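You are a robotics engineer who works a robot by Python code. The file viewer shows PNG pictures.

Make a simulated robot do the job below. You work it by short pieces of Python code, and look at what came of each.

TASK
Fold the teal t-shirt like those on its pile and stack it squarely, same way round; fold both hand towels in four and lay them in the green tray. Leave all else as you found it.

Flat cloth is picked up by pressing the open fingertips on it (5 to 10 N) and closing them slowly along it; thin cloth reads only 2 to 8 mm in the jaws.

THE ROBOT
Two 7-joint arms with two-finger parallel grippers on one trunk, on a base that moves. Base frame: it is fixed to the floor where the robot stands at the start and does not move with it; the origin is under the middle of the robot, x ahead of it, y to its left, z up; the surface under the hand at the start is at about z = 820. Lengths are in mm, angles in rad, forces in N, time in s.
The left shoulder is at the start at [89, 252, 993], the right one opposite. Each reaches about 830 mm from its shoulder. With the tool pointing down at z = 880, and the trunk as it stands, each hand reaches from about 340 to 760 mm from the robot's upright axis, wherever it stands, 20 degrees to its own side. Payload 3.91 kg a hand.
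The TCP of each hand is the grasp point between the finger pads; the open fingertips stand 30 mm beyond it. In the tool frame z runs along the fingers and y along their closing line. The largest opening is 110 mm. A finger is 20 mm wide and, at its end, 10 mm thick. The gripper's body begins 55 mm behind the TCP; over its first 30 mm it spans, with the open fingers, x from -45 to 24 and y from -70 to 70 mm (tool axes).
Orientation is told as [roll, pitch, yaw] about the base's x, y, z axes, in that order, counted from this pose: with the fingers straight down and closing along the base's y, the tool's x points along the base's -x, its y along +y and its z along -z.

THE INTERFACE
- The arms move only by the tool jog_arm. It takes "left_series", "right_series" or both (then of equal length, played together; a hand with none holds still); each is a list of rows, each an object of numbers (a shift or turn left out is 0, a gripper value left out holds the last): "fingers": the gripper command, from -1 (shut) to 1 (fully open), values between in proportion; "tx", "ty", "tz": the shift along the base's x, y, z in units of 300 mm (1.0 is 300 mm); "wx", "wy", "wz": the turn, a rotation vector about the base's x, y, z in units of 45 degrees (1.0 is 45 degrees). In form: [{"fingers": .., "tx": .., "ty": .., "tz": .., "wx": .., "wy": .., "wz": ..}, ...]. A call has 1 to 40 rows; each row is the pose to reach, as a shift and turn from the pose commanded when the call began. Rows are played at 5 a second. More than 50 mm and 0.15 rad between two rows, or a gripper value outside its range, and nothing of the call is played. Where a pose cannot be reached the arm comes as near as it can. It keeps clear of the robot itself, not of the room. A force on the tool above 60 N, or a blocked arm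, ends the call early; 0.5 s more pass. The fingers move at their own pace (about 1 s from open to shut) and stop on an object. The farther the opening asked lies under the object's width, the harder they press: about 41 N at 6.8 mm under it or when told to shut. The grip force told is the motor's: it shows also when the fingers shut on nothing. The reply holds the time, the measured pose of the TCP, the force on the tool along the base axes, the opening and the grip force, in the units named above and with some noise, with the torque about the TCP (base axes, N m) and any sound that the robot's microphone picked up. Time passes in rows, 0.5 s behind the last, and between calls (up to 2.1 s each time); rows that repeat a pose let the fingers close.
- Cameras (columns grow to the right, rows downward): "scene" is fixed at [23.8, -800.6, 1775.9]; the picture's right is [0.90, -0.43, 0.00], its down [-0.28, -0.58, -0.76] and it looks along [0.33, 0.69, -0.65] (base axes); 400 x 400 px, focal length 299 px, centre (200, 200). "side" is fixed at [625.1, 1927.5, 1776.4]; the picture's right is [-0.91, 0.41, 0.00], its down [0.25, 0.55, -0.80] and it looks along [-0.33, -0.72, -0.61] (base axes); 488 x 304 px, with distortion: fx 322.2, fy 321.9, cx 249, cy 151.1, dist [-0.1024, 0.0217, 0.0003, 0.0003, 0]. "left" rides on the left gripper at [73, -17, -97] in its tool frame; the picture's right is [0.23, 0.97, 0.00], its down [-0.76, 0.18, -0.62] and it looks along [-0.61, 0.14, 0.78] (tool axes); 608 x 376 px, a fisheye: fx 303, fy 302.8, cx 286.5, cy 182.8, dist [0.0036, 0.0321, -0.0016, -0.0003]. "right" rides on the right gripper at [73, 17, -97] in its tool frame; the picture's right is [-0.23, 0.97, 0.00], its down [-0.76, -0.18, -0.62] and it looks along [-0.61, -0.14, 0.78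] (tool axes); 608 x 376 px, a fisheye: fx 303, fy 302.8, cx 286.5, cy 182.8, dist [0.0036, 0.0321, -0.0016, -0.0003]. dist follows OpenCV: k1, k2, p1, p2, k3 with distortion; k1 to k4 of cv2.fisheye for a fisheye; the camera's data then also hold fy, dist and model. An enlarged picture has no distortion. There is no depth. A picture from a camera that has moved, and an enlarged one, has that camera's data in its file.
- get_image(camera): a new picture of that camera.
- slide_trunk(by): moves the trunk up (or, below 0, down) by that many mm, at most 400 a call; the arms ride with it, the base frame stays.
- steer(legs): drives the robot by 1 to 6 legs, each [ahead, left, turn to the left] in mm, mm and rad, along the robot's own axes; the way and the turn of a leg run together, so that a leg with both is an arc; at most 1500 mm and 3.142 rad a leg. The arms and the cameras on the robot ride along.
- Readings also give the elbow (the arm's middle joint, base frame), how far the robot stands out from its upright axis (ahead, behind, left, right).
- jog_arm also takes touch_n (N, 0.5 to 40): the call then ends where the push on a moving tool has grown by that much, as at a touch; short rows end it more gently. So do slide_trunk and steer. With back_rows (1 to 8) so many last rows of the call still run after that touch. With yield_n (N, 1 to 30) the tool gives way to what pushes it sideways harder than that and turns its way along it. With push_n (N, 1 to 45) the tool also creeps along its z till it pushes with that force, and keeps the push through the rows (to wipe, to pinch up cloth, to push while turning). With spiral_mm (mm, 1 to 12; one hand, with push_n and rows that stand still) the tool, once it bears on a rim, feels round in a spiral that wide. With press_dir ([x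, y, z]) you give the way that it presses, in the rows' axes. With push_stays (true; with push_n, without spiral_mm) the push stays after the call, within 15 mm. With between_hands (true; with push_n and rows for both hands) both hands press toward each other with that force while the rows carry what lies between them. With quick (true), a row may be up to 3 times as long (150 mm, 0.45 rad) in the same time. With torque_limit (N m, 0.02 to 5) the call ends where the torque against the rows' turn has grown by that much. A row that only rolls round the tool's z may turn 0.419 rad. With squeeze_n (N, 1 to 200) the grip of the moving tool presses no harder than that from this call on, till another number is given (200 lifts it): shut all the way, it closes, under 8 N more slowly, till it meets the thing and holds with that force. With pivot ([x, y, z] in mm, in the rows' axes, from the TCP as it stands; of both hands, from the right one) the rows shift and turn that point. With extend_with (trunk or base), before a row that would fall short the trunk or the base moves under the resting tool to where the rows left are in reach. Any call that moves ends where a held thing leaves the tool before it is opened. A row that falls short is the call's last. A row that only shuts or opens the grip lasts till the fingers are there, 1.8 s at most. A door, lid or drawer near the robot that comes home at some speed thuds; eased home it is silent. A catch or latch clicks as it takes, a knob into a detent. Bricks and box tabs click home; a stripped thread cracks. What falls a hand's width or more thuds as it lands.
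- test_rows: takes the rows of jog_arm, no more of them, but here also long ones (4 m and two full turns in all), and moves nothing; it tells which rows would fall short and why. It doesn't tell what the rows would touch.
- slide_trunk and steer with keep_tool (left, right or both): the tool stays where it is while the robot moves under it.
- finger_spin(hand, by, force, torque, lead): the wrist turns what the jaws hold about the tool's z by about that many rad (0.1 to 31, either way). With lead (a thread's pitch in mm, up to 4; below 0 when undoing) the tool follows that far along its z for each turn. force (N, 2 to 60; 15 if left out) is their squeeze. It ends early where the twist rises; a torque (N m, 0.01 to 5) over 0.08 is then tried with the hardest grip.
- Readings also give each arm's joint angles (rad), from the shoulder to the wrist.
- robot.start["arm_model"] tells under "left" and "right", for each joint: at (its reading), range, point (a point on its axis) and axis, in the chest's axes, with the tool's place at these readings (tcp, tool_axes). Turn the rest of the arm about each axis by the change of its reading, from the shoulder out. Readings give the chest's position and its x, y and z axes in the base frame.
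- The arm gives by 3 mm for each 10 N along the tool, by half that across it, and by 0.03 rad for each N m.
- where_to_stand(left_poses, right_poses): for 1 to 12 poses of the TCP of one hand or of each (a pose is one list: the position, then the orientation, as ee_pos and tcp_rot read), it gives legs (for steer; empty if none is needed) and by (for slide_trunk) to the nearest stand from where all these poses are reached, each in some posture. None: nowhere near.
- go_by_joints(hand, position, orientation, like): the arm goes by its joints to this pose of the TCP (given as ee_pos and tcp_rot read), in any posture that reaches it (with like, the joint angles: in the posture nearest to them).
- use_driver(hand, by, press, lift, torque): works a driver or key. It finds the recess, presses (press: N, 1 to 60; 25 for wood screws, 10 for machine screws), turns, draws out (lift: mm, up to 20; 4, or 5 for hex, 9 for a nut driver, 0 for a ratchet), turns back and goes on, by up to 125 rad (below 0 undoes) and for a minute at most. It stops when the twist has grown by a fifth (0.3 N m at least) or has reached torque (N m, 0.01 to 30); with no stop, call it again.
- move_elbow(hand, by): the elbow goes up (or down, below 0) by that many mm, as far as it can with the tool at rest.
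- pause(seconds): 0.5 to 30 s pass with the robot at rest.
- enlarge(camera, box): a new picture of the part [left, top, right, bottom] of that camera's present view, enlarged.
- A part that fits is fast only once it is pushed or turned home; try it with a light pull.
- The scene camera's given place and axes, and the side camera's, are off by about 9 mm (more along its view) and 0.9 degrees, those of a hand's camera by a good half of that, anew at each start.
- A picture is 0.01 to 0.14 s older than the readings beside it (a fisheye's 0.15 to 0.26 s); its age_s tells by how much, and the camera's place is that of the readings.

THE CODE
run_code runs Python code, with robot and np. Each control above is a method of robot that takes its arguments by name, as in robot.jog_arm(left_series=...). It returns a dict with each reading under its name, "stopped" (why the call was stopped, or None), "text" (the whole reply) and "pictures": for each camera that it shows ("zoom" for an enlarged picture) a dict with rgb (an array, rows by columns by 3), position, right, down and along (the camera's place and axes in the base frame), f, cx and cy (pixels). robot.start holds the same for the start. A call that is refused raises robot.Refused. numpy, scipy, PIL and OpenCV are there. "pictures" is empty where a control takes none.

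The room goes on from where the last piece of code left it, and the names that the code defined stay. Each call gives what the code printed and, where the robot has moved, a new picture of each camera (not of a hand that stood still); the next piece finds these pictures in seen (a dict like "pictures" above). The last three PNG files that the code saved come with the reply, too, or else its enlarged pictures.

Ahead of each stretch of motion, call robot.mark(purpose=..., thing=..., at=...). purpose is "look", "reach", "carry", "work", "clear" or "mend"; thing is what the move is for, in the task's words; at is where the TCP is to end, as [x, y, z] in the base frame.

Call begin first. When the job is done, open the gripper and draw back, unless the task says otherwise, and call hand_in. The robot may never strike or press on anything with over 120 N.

Request:
begin()

```text
The code runs in /workdir/runs/start0.
time_s: 0.0
left_ee_pos: [430.0, -40.8, 1044.0]
left_tcp_rot: [0.002, 0.003, -0.002]
left_contact_force: [0.0, 0.0, 0.0]
left_wrist_torque: [0.0, 0.0, 0.0]
left_width: 110.0
left_finger_force: 0.0
left_joint angles: [2.69, 0.093, -1.415, 1.496, -1.084, 1.789, -1.648]
left_elbow: [381.8, 253.0, 1154.0]
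right_ee_pos: [378.0, -342.7, 1048.9]
right_tcp_rot: [-0.005, -0.007, -0.004]
right_contact_force: [0.0, 0.0, 0.0]
right_wrist_torque: [0.0, 0.0, 0.0]
right_width: 110.0
right_finger_force: 0.0
right_joint angles: [0.578, 2.182, 0.532, 2.032, 2.311, -1.644, 0.681]
right_elbow: [126.1, -515.8, 1195.0]
trunk travel left (down, up): [-252.0, 262.0]
robot x, y, heading: [-0.6, -4.7, 0.0]
stands out: [480.0, 320.0, 320.0, 600.0]
chest position: [73.1, -0.2, 1005.0]
chest axes: [[0.8079, 0.0, -0.5893], [0.0, 1.0, 0.0], [0.5893, 0.0, 0.8079]]
at 0 s; pictures: scene, right, left, side
```

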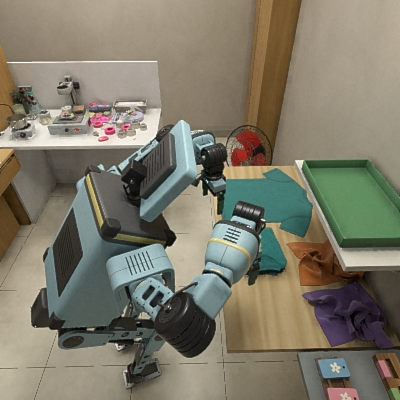

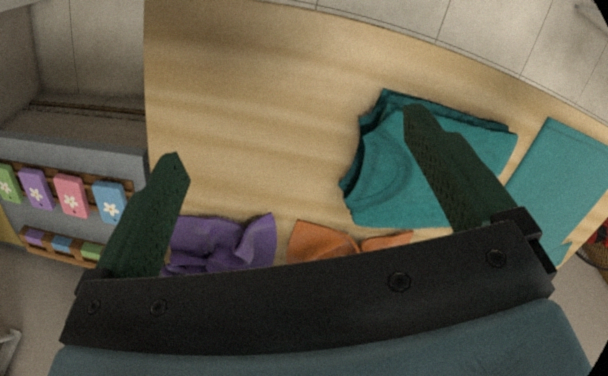

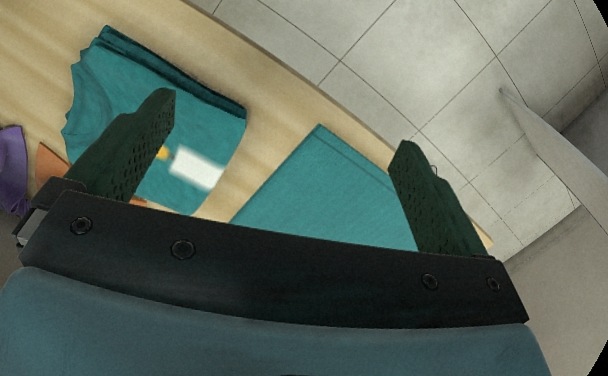

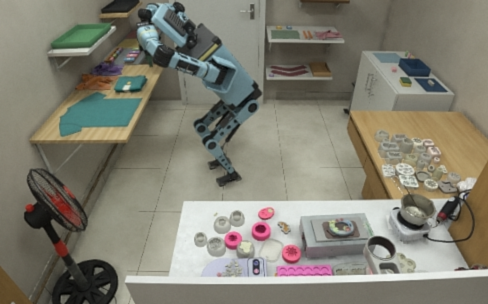

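```python
import numpy as np, cv2
from PIL import Image
print(robot.start.keys())
for k,v in robot.start['pictures'].items():
    print(k,{a:(b if a!='rgb' else b.shape) for a,b in v.items()})
print(robot.start['arm_model'])
def save(p,name,scale=1):
    im=Image.fromarray(p['rgb'] if isinstance(p,dict) else p)
    if scale!=1: im=im.resize((int(im.width*scale),int(im.height*scale)),Image.LANCZOS)
    im.save(name)
z1=robot.enlarge(camera='scene',box=[200,140,400,360])['pictures']['zoom']
z2=robot.enlarge(camera='side',box=[20,10,180,150])['pictures']['zoom']
print({a:(b if a!='rgb' else b.shape) for a,b in z1.items()})
print({a:(b if a!='rgb' else b.shape) for a,b in z2.items()})
```

```text
dict_keys(['stopped', 'text', 'time_s', 'left_ee_pos', 'left_tcp_rot', 'left_contact_force', 'left_wrist_torque', 'left_width', 'left_finger_force', 'left_joint angles', 'left_elbow', 'right_ee_pos', 'right_tcp_rot', 'right_contact_force', 'right_wrist_torque', 'right_width', 'right_finger_force', 'right_joint angles', 'right_elbow', 'trunk travel left (down, up)', 'robot x, y, heading', 'stands out', 'chest position', 'chest axes', 'pictures', 'arm_model'])
scene {'position': array([  23.8, -800.6, 1775.9]), 'right': array([ 0.9014, -0.4329,  0.    ]), 'down': array([-0.2795, -0.582 , -0.7637]), 'along': array([ 0.3306,  0.6884, -0.6456]), 'f': 298.9, 'cx': 200.0, 'cy': 200.0, 'age_s': 0.023, 'rgb': (400, 400, 3)}
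right {'position': array([ 304.4, -324.2, 1146.7]), 'right': array([ 0.2299,  0.9732, -0.002 ]), 'down': array([ 0.7569, -0.1774,  0.6289]), 'along': array([ 0.6117, -0.146 , -0.7775]), 'f': 303.0, 'cx': 286.5, 'cy': 182.8, 'fy': 302.8, 'dist': array([ 0.0036,  0.0321, -0.0016, -0.0003]), 'model': 'fisheye', 'age_s': 0.229, 'rgb': (376, 608, 3)}
left {'position': array([ 357.6,  -58.4, 1141.1]), 'right': array([-0.2257,  0.9742,  0.0035]), 'down': array([0.7653, 0.1751, 0.6195]), 'along': array([ 0.6029,  0.1426, -0.7851]), 'f': 303.0, 'cx': 286.5, 'cy': 182.8, 'fy': 302.8, 'dist': array([ 0.0036,  0.0321, -0.0016, -0.0003]), 'model': 'fisheye', 'age_s': 0.227, 'rgb': (376, 608, 3)}
side {'position': array([ 625.1, 1927.5, 1776.4]), 'right': array([-0.9116,  0.4111,  0.    ]), 'down': array([ 0.2494,  0.553 , -0.795 ]), 'along': array([-0.3268, -0.7247, -0.6067]), 'f': 322.2, 'cx': 249.0, 'cy': 151.1, 'fy': 321.9, 'dist': array([-0.1024,  0.0217,  0.0003,  0.0003,  0.    ]), 'model': 'radial', 'age_s': 0.042, 'rgb': (304, 488, 3)}
{'left': {'at': [2.69025, 0.09233, -1.41476, 1.49505, -1.08437, 1.78879, -1.64759], 'range': [[-1.15192, 2.96706], [-0.40143, 2.56563], [-2.56563, 2.56563], [0.03491, 2.51327], [-2.86234, 2.86234], [-2.00713, 2.00713], [-3.00197, 3.00197]], 'point': [[20.0, 182.0, 0.0], [20.0, 252.0, 0.0], [63.4, 261.2, 89.5], [161.5, 253.2, 302.7], [168.2, 162.4, 350.5], [154.2, -41.0, 395.9], [186.4, -40.9, 351.3]], 'axis': [[0.0, -1.0, 0.0], [-0.8998, 0.0, 0.4362], [-0.4343, -0.0922, -0.896], [0.8952, -0.1548, -0.418], [0.067, 0.9738, -0.2172], [0.8081, 0.0748, 0.5843], [-0.5859, -0.0011, 0.8104]], 'slides': [False, False, False, False, False, False, False], 'tcp': [265.5, -40.8, 241.9], 'tool_axes': [[-0.8104, 0.0019, -0.5859], [0.0009, 1.0, 0.002], [0.5859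, 0.0011, -0.8104]]}, 'right': {'at': [0.57823, 2.18184, 0.53285, 2.03191, 2.30994, -1.64497, 0.68068], 'range': [[-1.15192, 2.96706], [-0.40143, 2.56563], [-2.56563, 2.56563], [0.03491, 2.51327], [-2.86234, 2.86234], [-2.00713, 2.00713], [-3.00197, 3.00197]], 'point': [[20.0, -182.0, 0.0], [20.0, -252.0, 0.0], [-11.3, -333.8, 48.0], [-69.5, -515.8, 184.5], [-14.2, -472.5, 259.4], [107.4, -341.8, 368.0], [140.1, -342.1, 323.8]], 'axis': [[0.0, -1.0, 0.0], [-0.8374, 0.0, -0.5465], [-0.3135, -0.8191, 0.4804], [-0.811, 0.4941, 0.3132], [0.5818, 0.6255, 0.5198], [0.5013, -0.7791, 0.3764], [0.5956, -0.0048, -0.8033]], 'slides': [False, False, False, False, False, False, False], 'tcp': [220.5, -342.7, 215.4], 'tool_axes': [[-0.8033, 0.0032, -0.5956], [0.0055, 1.0, -0.0019], [0.5956, -0.0048, -0.8033]]}}
{'position': array([  23.8, -800.6, 1775.9]), 'right': array([ 0.9014, -0.4329,  0.    ]), 'down': array([-0.2795, -0.582 , -0.7637]), 'along': array([ 0.3306,  0.6884, -0.6456]), 'f': 543.4, 'cx': 36.4, 'cy': 109.1, 'age_s': 0.023, 'rgb': (400, 400, 3)}
{'position': array([ 625.1, 1927.5, 1776.4]), 'right': array([-0.9116,  0.4111,  0.    ]), 'down': array([ 0.2494,  0.553 , -0.795 ]), 'along': array([-0.3268, -0.7247, -0.6067]), 'f': 658.7, 'cx': 557.2, 'cy': 310.3, 'age_s': 0.042, 'rgb': (308, 488, 3)}
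at 0 s; pictures: 002_zoom.png, 003_zoom.png
```

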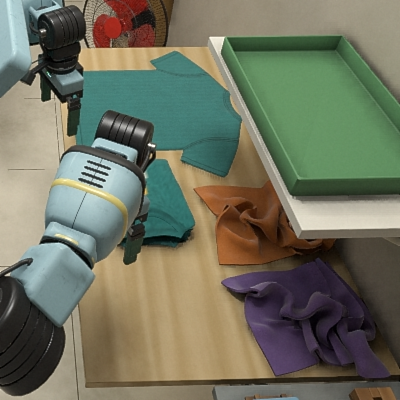

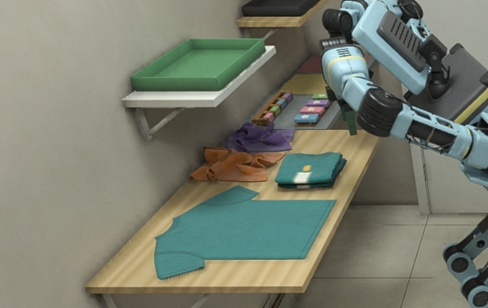

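```python
def zoom(cam,box,name=None,scale=2):
    p=robot.enlarge(camera=cam,box=box)['pictures']['zoom']
    if name: save(p,name,scale)
    return p
zs_pile=zoom('side',[100,65,155,100],'a.png')
zs_shirt=zoom('side',[55,85,150,145],'b.png')
zc_tow=zoom('scene',[280,225,400,355],'c.png')
```

```text
at 0 s; pictures: a.png, b.png, c.png
```

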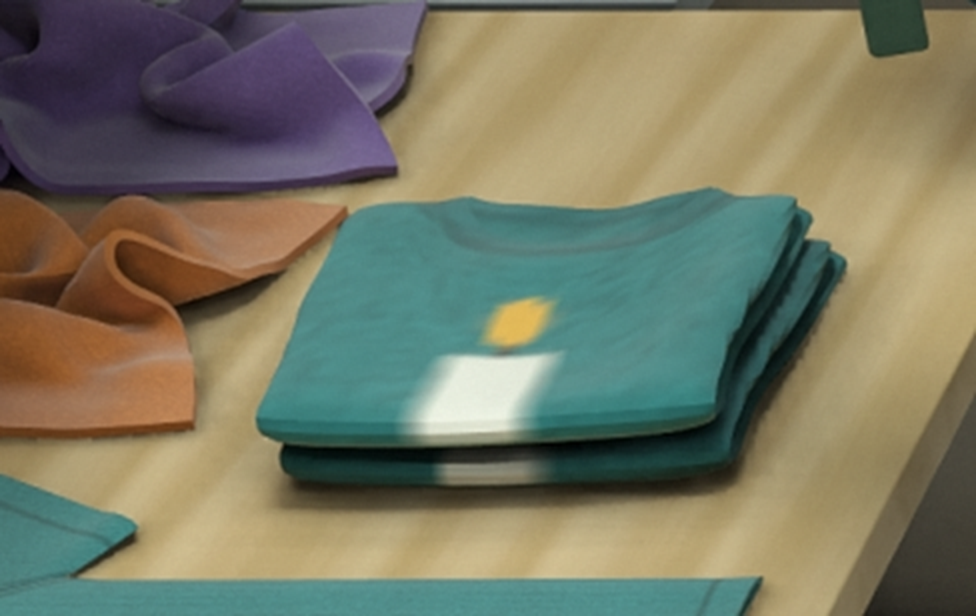

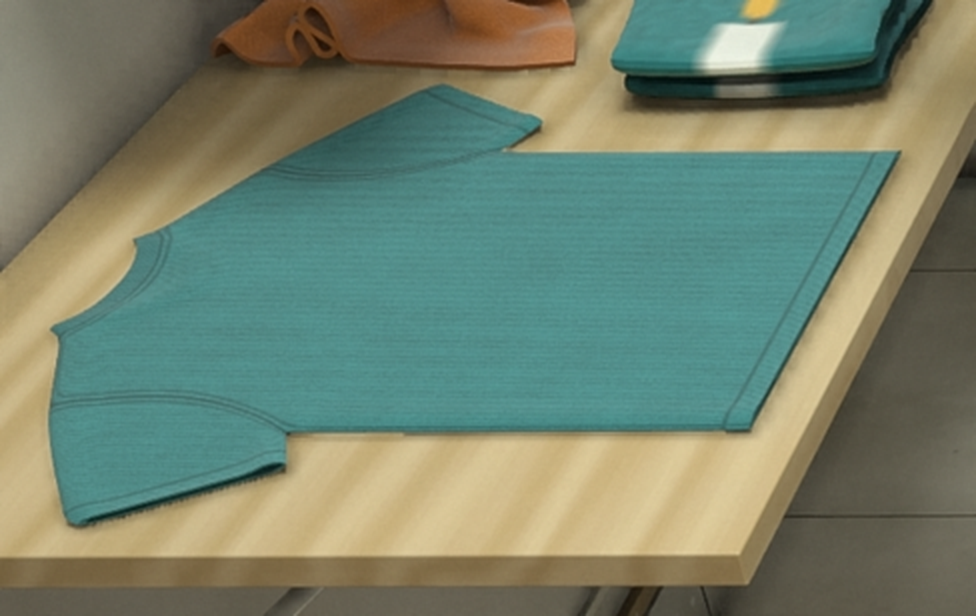

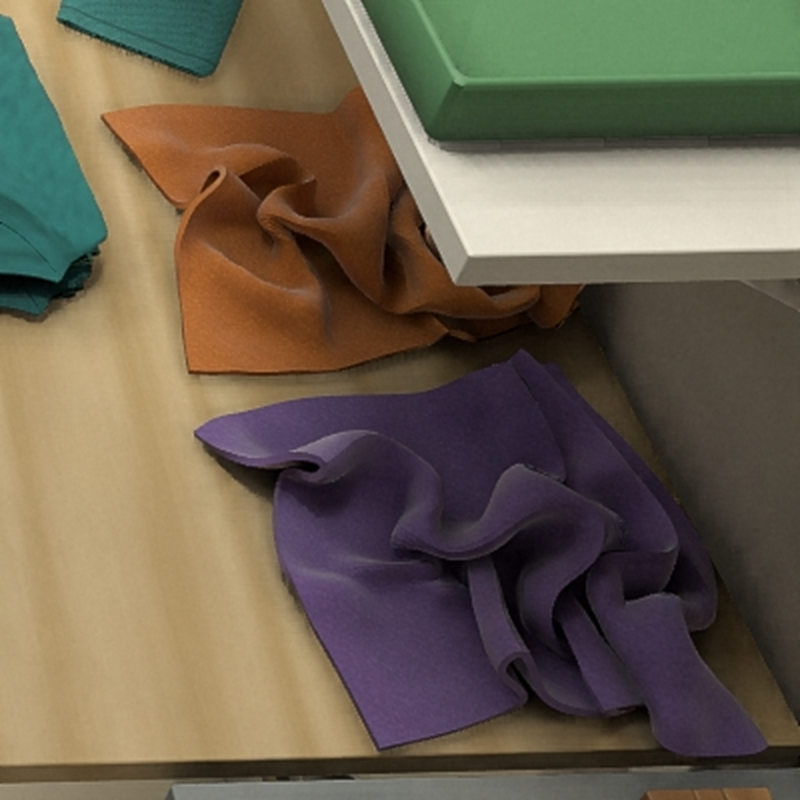

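```python
zl=zoom('left',[30,0,290,230],'a.png',2)
zr=zoom('right',[320,60,560,260],'b.png',2)
zc_sh=zoom('scene',[205,150,325,290],'c.png',2)
```

```text
at 0 s; pictures: a.png, b.png, c.png
```

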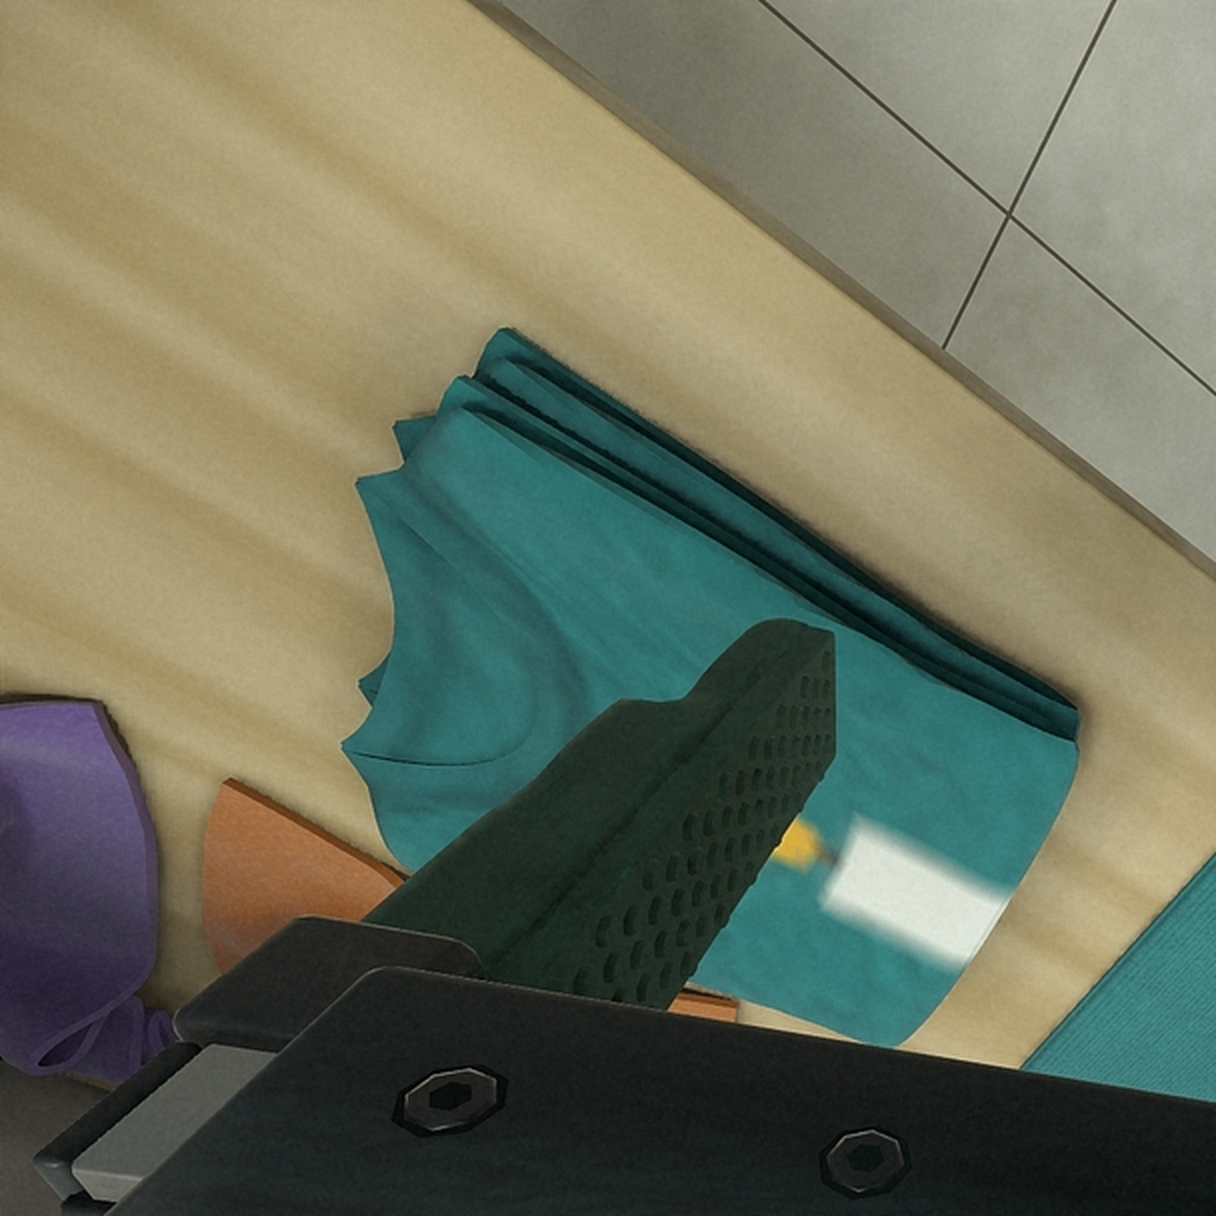

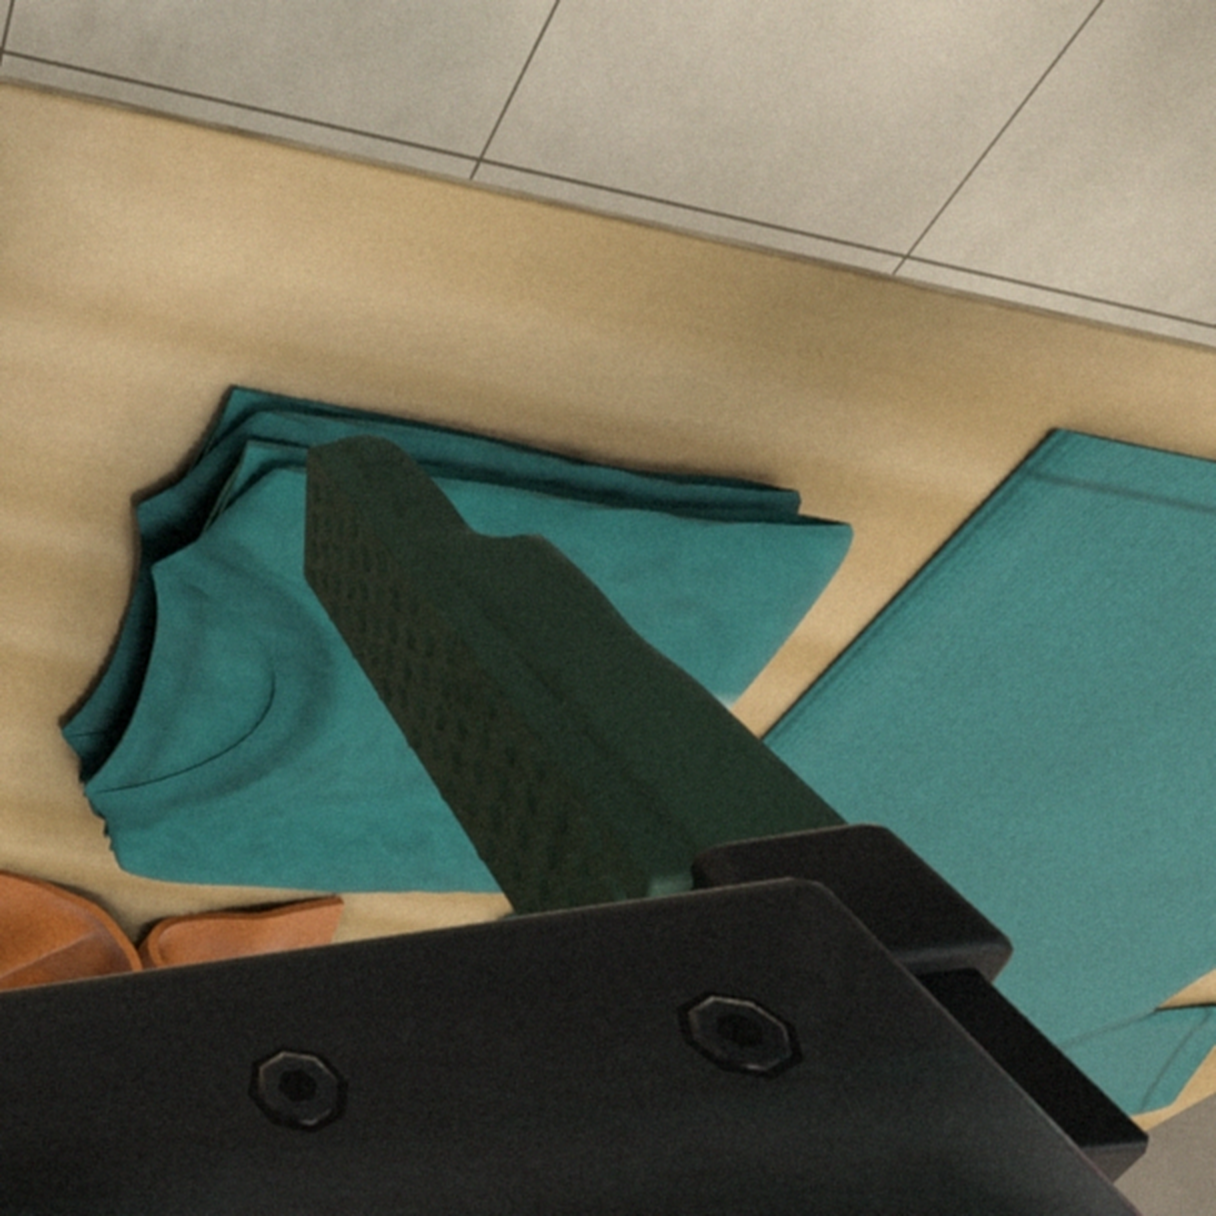

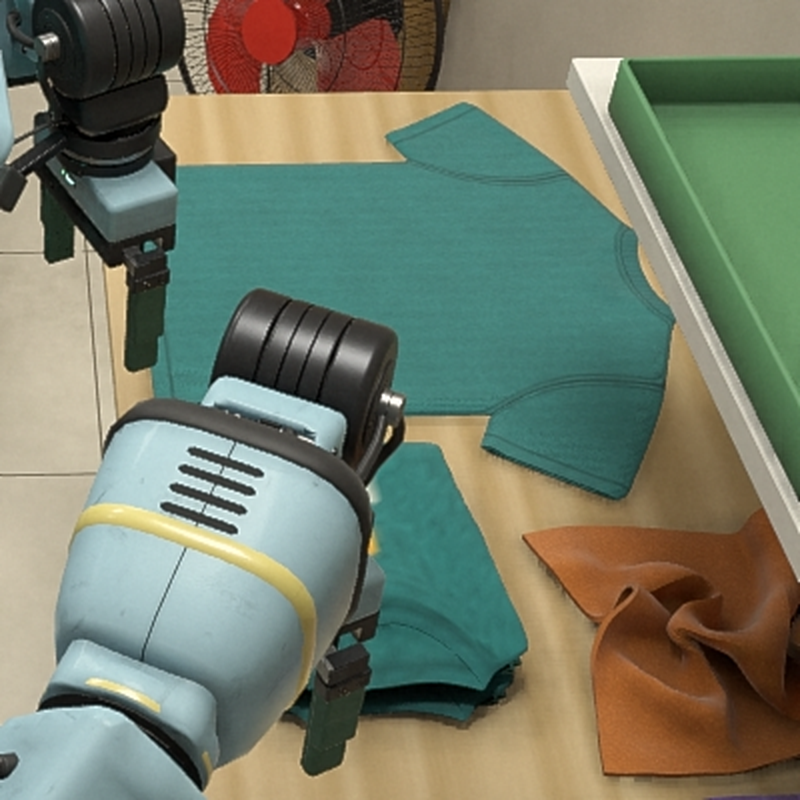

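```python
def ray(p,u,v):
    x=(u-p['cx'])/p['f']; y=(v-p['cy'])/p.get('fy',p['f'])
    m=p.get('model')
    if m=='fisheye':
        td=np.hypot(x,y); th=td; k=p['dist']
        for _ in range(20):
            th=td/(1+k[0]*th**2+k[1]*th**4+k[2]*th**6+k[3]*th**8)
        s=np.sin(th)/max(td,1e-9)
        d=p['right']*x*s+p['down']*y*s+p['along']*np.cos(th)
    else:
        if m=='radial':
            q=cv2.undistortPoints(np.array([[[x,y]]],float),np.eye(3),np.array(p['dist']))[0,0]; x,y=q
        d=p['right']*x+p['down']*y+p['along']
    return np.array(p['position'],float), d/np.linalg.norm(d)
def onz(p,u,v,z=820,s=1):
    o,d=ray(p,u/s,v/s); return o+d*(z-o[2])/d[2]
def proj(p,P):
    P=np.asarray(P,float)-p['position']
    x=P@p['right']; y=P@p['down']; z=P@p['along']
    m=p.get('model')
    if m=='fisheye':
        r=np.hypot(x,y); th=np.arctan2(r,z); k=p['dist']
        td=th*(1+k[0]*th**2+k[1]*th**4+k[2]*th**6+k[3]*th**8)
        a=x/np.maximum(r,1e-9)*td; b=y/np.maximum(r,1e-9)*td
        bad=th>1.5
    else:
        bad=z<1
        z=np.maximum(z,1)
        a=x/z;b=y/z
        if m=='radial':
            k=p['dist']; r2=a*a+b*b; f=1+k[0]*r2+k[1]*r2*r2
            a,b=a*f+2*k[2]*a*b+k[3]*(r2+2*a*a), b*f+k[2]*(r2+2*b*b)+2*k[3]*a*b
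    u=a*p['f']+p['cx']; v=b*p.get('fy',p['f'])+p['cy']
    u=np.where(bad,-1e4,u)
    return np.stack([u,v],-1)
def tri(*obs):
    A=np.zeros((3,3));b=np.zeros(3);R=[]
    for (p,u,v,s) in obs:
        o,d=ray(p,u/s,v/s); M=np.eye(3)-np.outer(d,d); A+=M;b+=M@o;R.append((o,M))
    X=np.linalg.solve(A,b)
    return X.round(1),[round(float(np.linalg.norm(M@(X-o))),1) for o,M in R]
np.set_printoptions(suppress=True,precision=1,linewidth=160)
# shirt points
print('hem R corner', tri((zs_shirt,900,151,2),(zr,1057,429,2)))
print('sleeveR tip top', tri((zs_shirt,442,85,2),(zc_sh,625,498,2)))
print('sleeveR tip low', tri((zs_shirt,541,122,2),(zc_sh,483,447,2)))
print('sleeveL top', tri((zs_shirt,72,522,2),(zc_sh,467,102,2)))
print('sleeveL low', tri((zs_shirt,286,465,2),(zc_sh,387,136,2)))
print('armpit L', tri((zs_shirt,287,433,2),(zc_sh,408,162,2)))
print('armpit R', tri((zs_shirt,503,151,2),(zc_sh,492,415,2)))
print('neck R', tri((zs_shirt,135,239,2),(zc_sh,672,322,2)))
for n,(u,v) in dict(tc=(742,553),te=(975,130),tl=(0,556),hemL=(750,430),hemR=(900,151),neckL=(52,329),neckR=(135,239),bk=(0,272),bk2=(200,68)).items():
    print(n,onz(zs_shirt,u,v,820,2))
for n,(u,v) in dict(c1=(86,385),c2=(400,378),c3=(60,48),c4=(205,47)).items():
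    print(n,onz(z1,u,v,820))
```

```text
hem R corner (array([507.3,  10.1, 831.3]), [10.1, 10.1])
sleeveR tip top (array([ 778. , -213.5,  836.9]), [15.9, 15.9])
sleeveR tip low (array([ 719.6, -124.5,  836.6]), [13.3, 13.3])
sleeveL top (array([990.8, 259.3, 836.3]), [14.5, 14.5])
sleeveL low (array([885.8, 245.6, 836.4]), [16.4, 16.4])
armpit L (array([884. , 206.5, 833.3]), [15.0, 15.0])
armpit R (array([747. , -98.3, 834.6]), [14.8, 14.8])
neck R (array([959.7, -71.1, 831.2]), [8.9, 8.9])
tc [652.1 430.  820. ]
te [446.7 -12.6 820. ]
tl [1016.9  268.5  820. ]
hemL [632.  305.6 820. ]
hemR [497.2  -3.  820. ]
neckL [998.9  18.3 820. ]
neckR [954.8 -81.2 820. ]
bk [1030.3  -70.2  820. ]
bk2 [ 916.9 -324.9  820. ]
c1 [ 274.5 -473.7  820. ]
c2 [ 766.7 -697.2  820. ]
c3 [708.9 454.7 820. ]
c4 [1123.3  261.9  820. ]
at 0 s; pictures: none, as the robot has not moved
```

```python
zs_shelf=zoom('side',[45,15,135,80],'a.png')
zc_shelf=zoom('scene',[285,145,400,280],'b.png')
zs_hand=zoom('side',[120,20,180,75],'c.png')
```

```text
at 0 s; pictures: a.png, b.png, c.png
```

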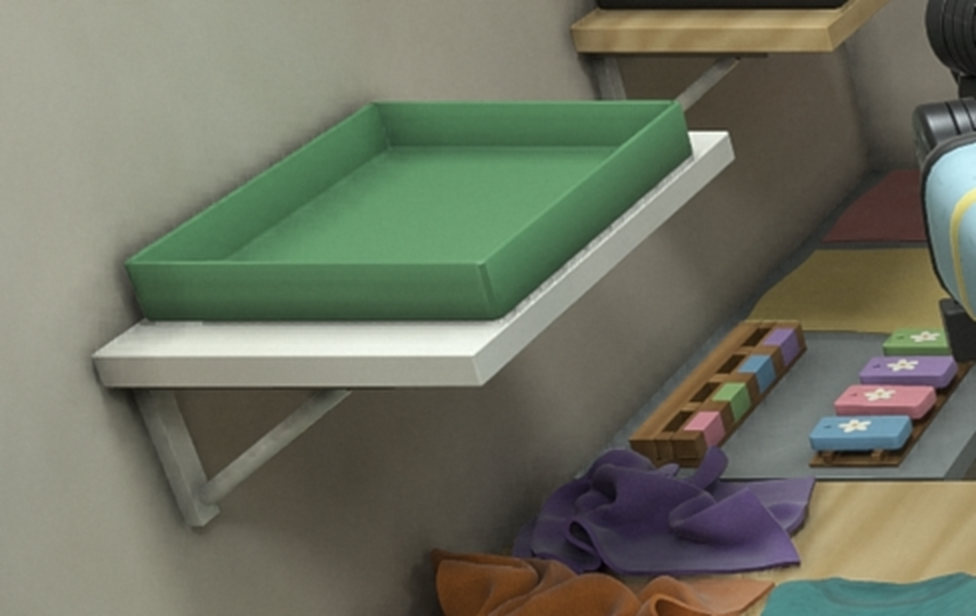

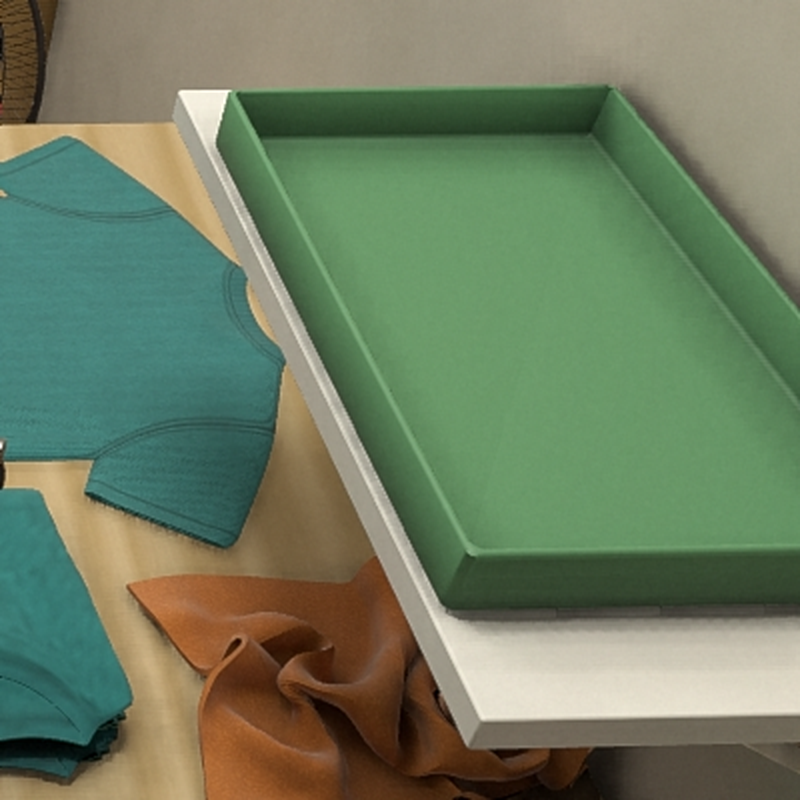

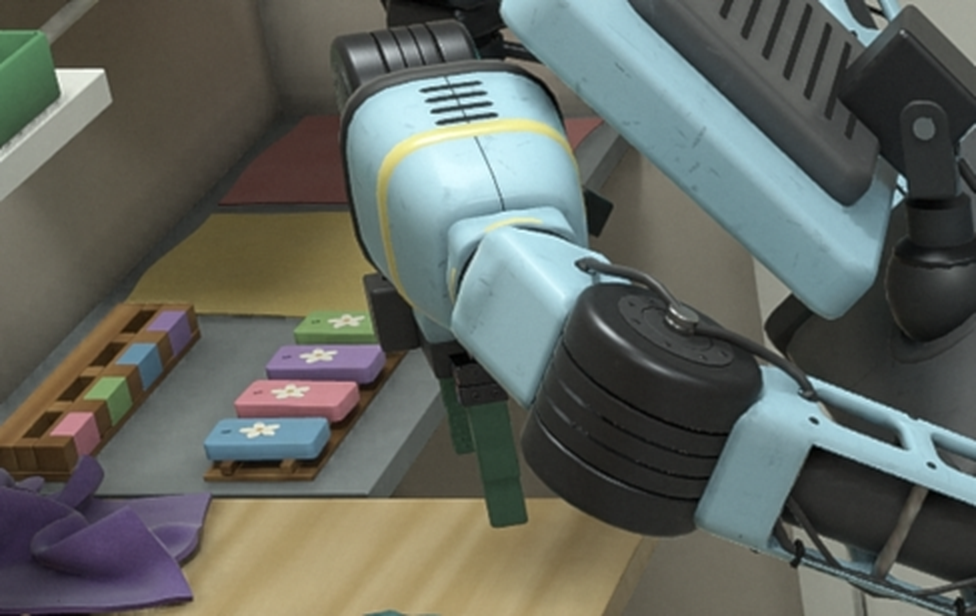

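```python
from scipy.spatial.transform import Rotation as Rot
from scipy.optimize import least_squares
S0=robot.start['pictures']
def corr(p,c):
    R=Rot.from_rotvec(c[3:]).as_matrix()
    q=dict(p); q['position']=np.array(p['position'])+c[:3]
    for k in ('right','down','along'): q[k]=R@np.array(p[k])
    return q
# name: (z prior or None, [(cam,pic,u,v,scale)])
OB={
'hemR':(823,[('side',zs_shirt,900,151,2),('right',zr,1057,429,2),('left',S0['left'],319,124,1)]),
'slRt':(826,[('side',zs_shirt,442,85,2),('scene',zc_sh,625,498,2)]),
'slRl':(826,[('side',zs_shirt,541,122,2),('scene',zc_sh,483,447,2)]),
'slLt':(826,[('side',zs_shirt,72,520,2),('scene',zc_sh,467,102,2)]),
'slLl':(826,[('side',zs_shirt,286,462,2),('scene',zc_sh,387,136,2)]),
'apL':(823,[('side',zs_shirt,287,433,2),('scene',zc_sh,408,162,2)]),
'apR':(823,[('side',zs_shirt,503,151,2),('scene',zc_sh,492,415,2),('right',zr,1157,1008,2)]),
'nkR':(823,[('side',zs_shirt,135,239,2),('scene',zc_sh,672,322,2)]),
'or1':(824,[('scene',zc_tow,103,116,2),('side',zs_pile,195,424,2),('right',zr,342,902,2),('left',zl,738,1003,2)]),
'or2':(824,[('scene',zc_tow,188,371,2),('side',zs_pile,346,208,2),('left',zl,230,782,2)]),
'pu1':(824,[('scene',zc_tow,195,433,2),('side',zs_pile,397,168,2),('left',zl,102,704,2)]),
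'c1':(820,[('scene',z1,86,382,1),('side',zs_hand,683,499,2)][:1]),
'shFL':(None,[('side',zs_shelf,474,355,2),('scene',zc_shelf,180,91,2)]),
'shFR':(None,[('side',zs_shelf,727,132,2),('scene',zc_shelf,481,720,2)]),
'trFL':(None,[('side',zs_shelf,484,263,2),('scene',zc_shelf,231,92,2)]),
'trFR':(None,[('side',zs_shelf,677,101,2),('scene',zc_shelf,470,553,2)]),
'trBL':(None,[('side',zs_shelf,127,263,2),('scene',zc_shelf,611,86,2)]),
}
KN=[('side',zs_hand,508,525,2,np.array([430,-40.8+63,1014.])),
    ('scene',zc_sh,142,370,2,np.array([430,-40.8-63,1014.])),
    ('scene',zc_sh,58,262,2,np.array([430,-40.8+56,1014.])),
    ('scene',zc_sh,322,773,2,np.array([378,-342.7-63,1019.]))]
cams=['scene','side','left','right']
names=list(OB)
def init(n):
    z,ob=OB[n]
    if z: return onz(ob[0][1],ob[0][2],ob[0][3],z,ob[0][4])
    return tri(*[o[1:] for o in ob])[0]
x0=np.concatenate([np.zeros(24),[0]]+[init(n) for n in names])
def res(x):
    C={c:x[6*i:6*i+6] for i,c in enumerate(cams)}; dz=x[24]; r=[]
    for c in cams:
        sp,sr=(6,0.009) if c in('scene','side') else (4,0.006)
        r+=list(C[c][:3]/sp)+list(C[c][3:]/sr)
    r.append(dz/4)
    for i,n in enumerate(names):
        X=x[25+3*i:28+3*i]; z,ob=OB[n]
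        if z: r.append((X[2]-z-dz)/2)
        for c,p,u,v,s in ob:
            o,d=ray(corr(p,C[c]),u/s,v/s); e=(X-o)-d*((X-o)@d); r+=list(e/1.5)
    for c,p,u,v,s,X in KN:
        o,d=ray(corr(p,C[c]),u/s,v/s); e=(X-o)-d*((X-o)@d); r+=list(e/4)
    return np.array(r)
sol=least_squares(res,x0,loss='soft_l1')
CAL={c:sol.x[6*i:6*i+6] for i,c in enumerate(cams)}
print(sol.cost,sol.x[24]); 
for c in cams: print(c,CAL[c][:3],np.degrees(CAL[c][3:]).round(2).tolist())
PT={n:sol.x[25+3*i:28+3*i] for i,n in enumerate(names)}
for n in names: print(n,PT[n])
print(np.abs(sol.fun).max(), sol.fun[-12:]*4)
```

```text
203.9778792432704 1.0133413390898693
scene [ 2.   1.3 -3.4] [-0.33, 0.14, 0.85]
side [ 3.2 -1.6 -1.4] [0.14, -0.1, 0.39]
left [ 7.5 -2.4  2.8] [-0.36, -0.36, 0.23]
right [ 1.   0.9 -4.9] [-0.12, 0.57, -0.31]
hemR [518.   13.1 822.6]
slRt [ 787.3 -202.9  826.5]
slRl [ 726.6 -114.9  826.6]
slLt [992.8 273.5 827.7]
slLl [887.7 257.4 827.9]
apL [886.9 219.3 824. ]
apR [752.4 -82.6 826.1]
nkR [965.7 -57.5 823.1]
or1 [ 698.9 -203.3  824.5]
or2 [ 622.9 -384.6  825.6]
pu1 [ 599.1 -418.9  825.2]
c1 [ 269.9 -472.1  821. ]
shFL [ 766.8  -70.  1140.1]
shFR [ 568.6 -526.7 1140. ]
trFL [ 747.8 -129.4 1179.5]
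trFR [ 599.5 -473.1 1180. ]
trBL [ 962.7 -222.  1180.2]
78.84122927882692 [-0.8  1.1 -2.7  1.3 -1.5 -0.7  3.8 -3.  -1.2  5.7  1.5  3.4]
at 0 s; pictures: none, as the robot has not moved
```

```python
for n in names:
    for c,p,u,v,s in OB[n][1]:
        o,d=ray(corr(p,CAL[c]),u/s,v/s); X=PT[n]; e=(X-o)-d*((X-o)@d)
        if np.linalg.norm(e)>2.5: print(n,c,e)
```

```text
slRt side [ 3.3 -0.5  1.7]
slRt scene [-2.1  0.6 -1.4]
apR scene [-2.8  5.2  1.8]
apR right [  54.3 -118.3  -96.3]
nkR side [-4.  -0.1 -1.3]
nkR scene [ 3.5 -0.2  3.3]
or1 scene [-0.6 -1.9 -1.6]
at 0 s; pictures: none, as the robot has not moved
```

```python
OB['apR'][1].pop(); OB['apL'][1].append(('right',zr,1157,1008,2))
sol=least_squares(res,sol.x,loss='soft_l1')
CAL={c:sol.x[6*i:6*i+6] for i,c in enumerate(cams)}
print(sol.cost,sol.x[24]); 
for c in cams: print(c,CAL[c][:3],np.degrees(CAL[c][3:]).round(2).tolist())
PT={n:sol.x[25+3*i:28+3*i] for i,n in enumerate(names)}
d=PT['shFL']-PT['shFR']; print('shelf angle',np.degrees(np.arctan2(d[0],d[1])))
tc=onz(corr(zs_shirt,CAL['side']),742,553,821,2); d=tc-PT['c1']; print('table angle',np.degrees(np.arctan2(d[0],d[1])),np.linalg.norm(d))
TH=-np.arctan2(d[0],d[1])
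U=np.array([np.cos(TH),np.sin(TH),0]);V=np.array([-np.sin(TH),np.cos(TH),0]);Z=np.array([0,0,1.])
RT=np.stack([U,V,Z],1)
def T2B(p): return np.asarray(p,float)@RT.T
def B2T(p): return np.asarray(p,float)@RT
for n in names: print(n,B2T(PT[n]))
print('tc',B2T(tc))
def ortho(p,ur,vr,z=823,res_=1.0,grid=50,name=None,pts=None):
    # picture: up = +u (to wall), left = +v
    us=np.arange(ur[1],ur[0],-res_); vs=np.arange(vr[1],vr[0],-res_)
    UU,VV=np.meshgrid(us,vs,indexing='ij')
    P=T2B(np.stack([UU,VV,np.full_like(UU,z,dtype=float)],-1))
    uv=proj(p,P).astype(np.float32)
    im=cv2.remap(np.ascontiguousarray(p['rgb']),uv[...,0]-0.5,uv[...,1]-0.5,cv2.INTER_CUBIC)
    if grid:
        ov=im.copy()
        for u in range(int(np.ceil(ur[0]/grid))*grid,int(ur[1])+1,grid):
            r=int(round((ur[1]-u)/res_)); cv2.line(ov,(0,r),(im.shape[1],r),(255,255,255),1)
        for v in range(int(np.ceil(vr[0]/grid))*grid,int(vr[1])+1,grid):
            c=int(round((vr[1]-v)/res_)); cv2.line(ov,(c,0),(c,im.shape[0]),(255,255,255),1)
        im=cv2.addWeighted(ov,0.3,im,0.7,0)
        for u in range(int(np.ceil(ur[0]/grid))*grid,int(ur[1])+1,grid):
            r=int(round((ur[1]-u)/res_)); cv2.putText(im,str(u),(2,r-2),0,0.4,(255,255,0),1)
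        for v in range(int(np.ceil(vr[0]/grid))*grid,int(vr[1])+1,grid):
            c=int(round((vr[1]-v)/res_)); cv2.putText(im,str(v),(c+2,12),0,0.4,(255,255,0),1)
    if pts is not None:
        for q in pts: cv2.circle(im,(int((vr[1]-q[1])/res_),int((ur[1]-q[0])/res_)),4,(255,0,0),1)
    if name: save(im,name)
    return im
ortho(corr(z1,CAL['scene']),(400,1050),(-400,720),name='a.png')
ortho(corr(zs_shirt,CAL['side']),(400,1050),(50,720),name='b.png',res_=0.7)
a=ortho(corr(zl,CAL['left']),(420,720),(-150,200),z=850,res_=0.6)
b=ortho(corr(zs_pile,CAL['side']),(420,720),(-150,200),z=850,res_=0.6)
c=ortho(corr(zr,CAL['right']),(420,720),(-150,200),z=850,res_=0.6)
save(np.hstack([a,b,c]),'c.png')
```

```text
18.498261055287173 -0.3482218890319063
scene [ 1.4  4.  -2.4] [-0.5, 0.09, 0.71]
side [ 2.3  0.4 -0.6] [0.16, -0.25, 0.42]
left [ 6.4 -0.   6.1] [-0.18, -0.43, 0.25]
right [-3.5 -0.8 -2.1] [0.1, 0.16, -0.07]
shelf angle 23.50866523244682
table angle 23.510542439477593 997.2138917622883
hemR [468.9 223.5 822.8]
slRt [806.  128.  825.1]
slRl [715.2 184.5 825.2]
slLt [805.3 646.1 826.1]
slLl [715.  589.6 826.2]
apL [729.5 554.3 822.3]
apR [729.5 219.9 822.9]
nkR [912.2 332.1 821.9]
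or1 [724.5  95.1 823.9]
or2 [ 727.5 -103.8  824.1]
pu1 [ 719.2 -145.   823.7]
c1 [ 437.4 -325.   819.7]
shFL [ 733.3  241.7 1139.5]
shFR [ 733.3 -255.3 1139.1]
trFL [ 739.4  179.7 1178.9]
trFR [ 740.2 -193.8 1179.2]
trBL [ 973.8  180.4 1180. ]
tc [437.4 672.2 821. ]
at 0 s; pictures: a.png, b.png, c.png
```

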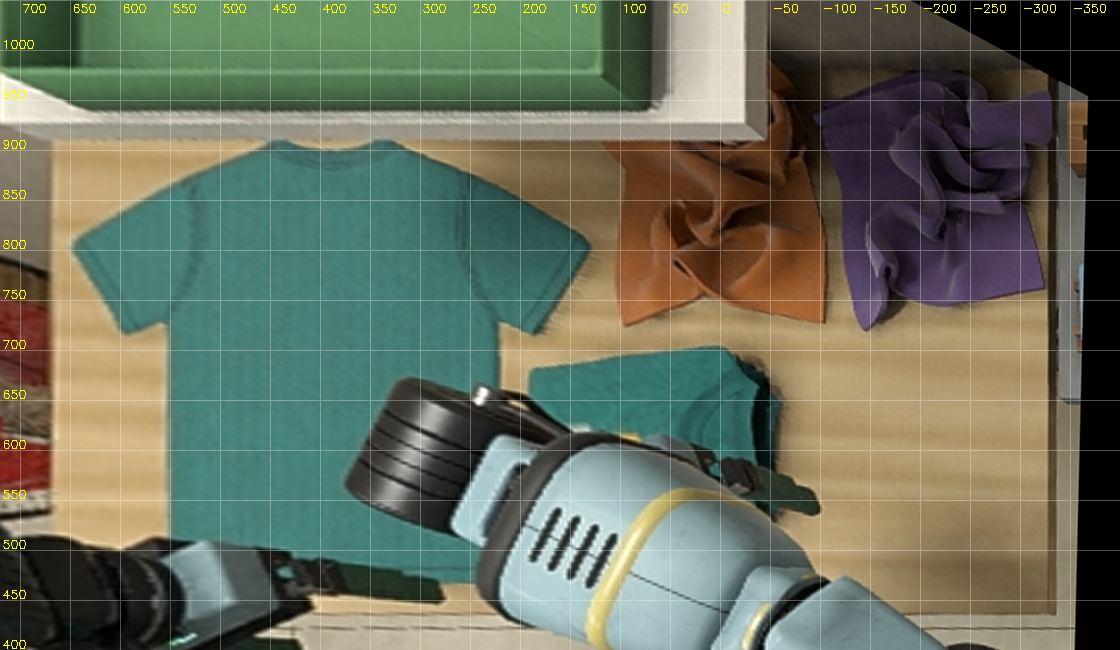

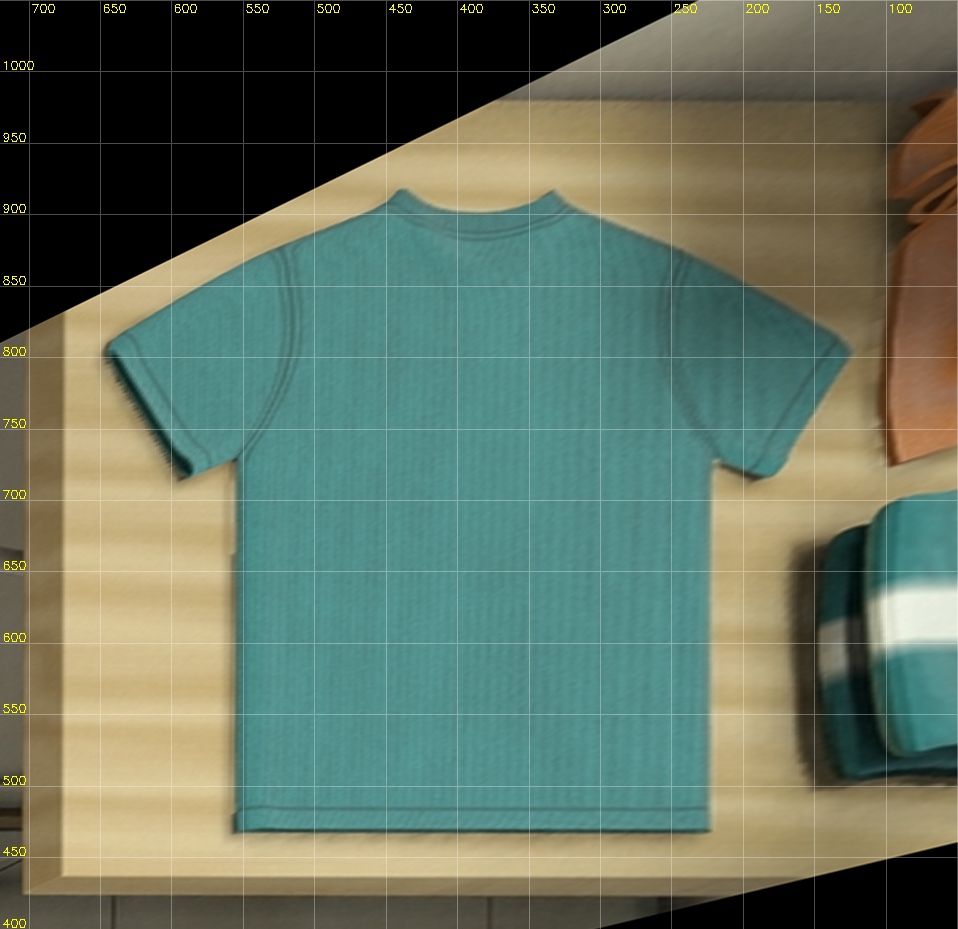

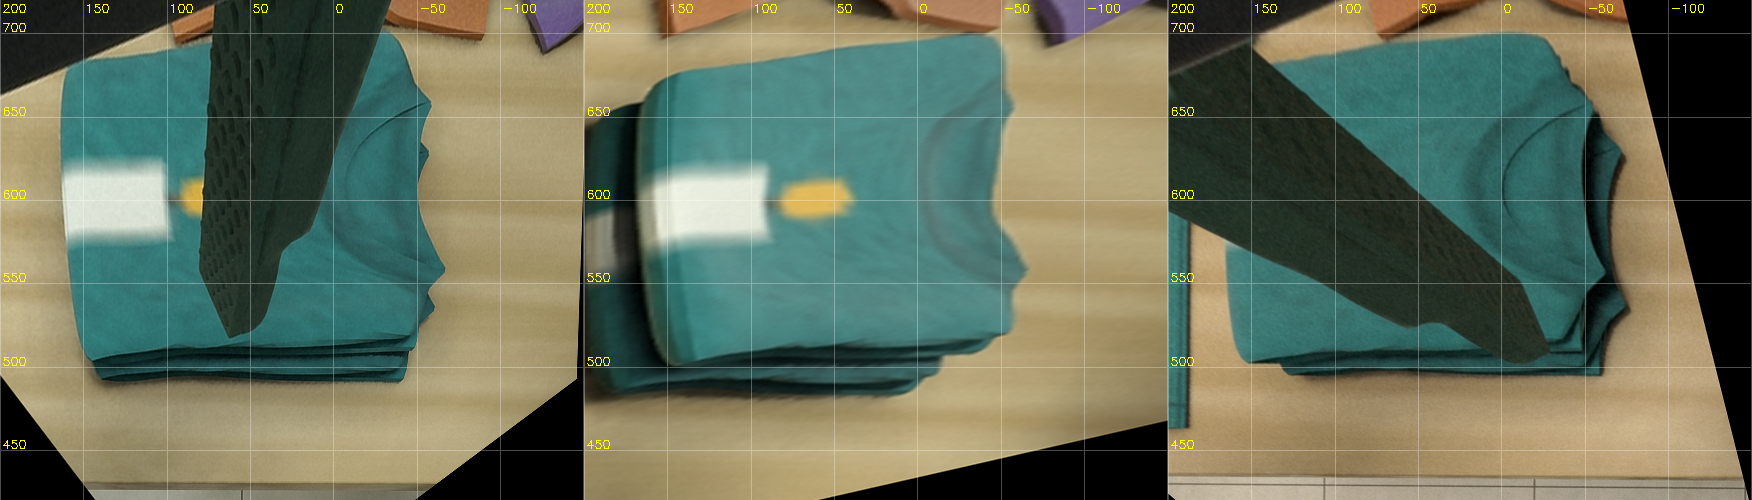

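```python
R0=np.diag([-1.,1,-1])
def ori(yaw=0,lu=0,lv=0):
    # table-frame tool rotation: yaw, then fingers leaned toward +u by lu and toward +v by lv (deg)
    return (Rot.from_rotvec([np.radians(lv),0,0])*Rot.from_rotvec([0,-np.radians(lu),0])*Rot.from_rotvec([0,0,np.radians(yaw)])).as_matrix()@R0
def rpy(RTool): return Rot.from_matrix(RT@RTool@R0).as_euler('xyz')
def tcpB(tip,R): return T2B(np.asarray(tip,float)-30*R[:,2])
def pose6(tip,R): return [float(x) for x in list(tcpB(tip,R))+list(rpy(R))]
ST=dict(robot.start)
def upd(r):
    global ST
    for k,v in r.items():
        if k!='pictures': ST[k]=v
    return r
def cur(h):
    R=RT.T@Rot.from_euler('xyz',ST[h+'_tcp_rot']).as_matrix()@R0
    return B2T(ST[h+'_ee_pos'])+30*R[:,2],R,ST[h+'_width']
def show(r=None):
    if r is not None and r.get('stopped'): print('STOPPED:',r['stopped'])
    for h in('left','right'):
        t,R,w=cur(h)
        print(h,'tip',t,'z',R[:,2].round(2).tolist(),'w',w,'gf',ST[h+'_finger_force'],'F',B2T(ST[h+'_contact_force']),'elb',B2T(ST[h+'_elbow']).round(),'q',np.round(ST[h+'_joint angles'],2).tolist())
    b=ST['robot x, y, heading']; print('t',ST['time_s'],'base',B2T([b[0],b[1],0])[:2],round(np.degrees(b[2]-TH),1),'chest',B2T(ST['chest position']))
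AM=robot.start['arm_model']
def fk(h,q):
    m=AM[h]; R=np.eye(3); t=np.zeros(3); pts=[]
    for i in range(7):
        p=np.array(m['point'][i]); a=np.array(m['axis'][i]); a=a/np.linalg.norm(a)
        pts.append(R@p+t)
        Ri=Rot.from_rotvec(a*(q[i]-m['at'][i])).as_matrix()
        t=R@(p-Ri@p)+t; R=R@Ri
    return R@np.array(m['tcp'])+t, R@np.array(m['tool_axes']).T, pts
show()
P_L=[pose6((790,630,822),ori(0,20)),pose6((790,330,835),ori(0,20,30)),pose6((490,233,822),ori(0,0)),pose6((490,365,835),ori(0,0,-30)),
     pose6((475,455,822),ori(-90,20)),pose6((900,455,845),ori(-90,-20)),pose6((700,450,825),ori(-90,40))]
P_R=[pose6((490,545,822),ori(0,0)),pose6((490,413,835),ori(0,0,30)),pose6((790,146,822),ori(0,30)),pose6((790,450,835),ori(0,20,-30)),
     pose6((475,323,822),ori(90,20)),pose6((900,323,845),ori(90,-20)),pose6((700,328,825),ori(90,40))]
r=robot.where_to_stand(left_poses=P_L,right_poses=P_R); print(r['text'])
```

```text
left tip [ 410.5  134.1 1014. ] z [-0.0, 0.0, -1.0] w 110.0 gf 0.0 F [0. 0. 0.] elb [ 249.  384. 1154.] q [2.69, 0.09, -1.42, 1.5, -1.08, 1.79, -1.65]
right tip [ 483.6 -163.5 1018.9] z [0.01, -0.0, -1.0] w 110.0 gf 0.0 F [0. 0. 0.] elb [ 321. -423. 1195.] q [0.58, 2.18, 0.53, 2.03, 2.31, -1.64, 0.68]
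t 0.0 base [ 1.3 -4.5] 23.5 chest [  67.1   29.  1005. ]
legs: None
by: None
at 0 s; pictures: scene, side
```

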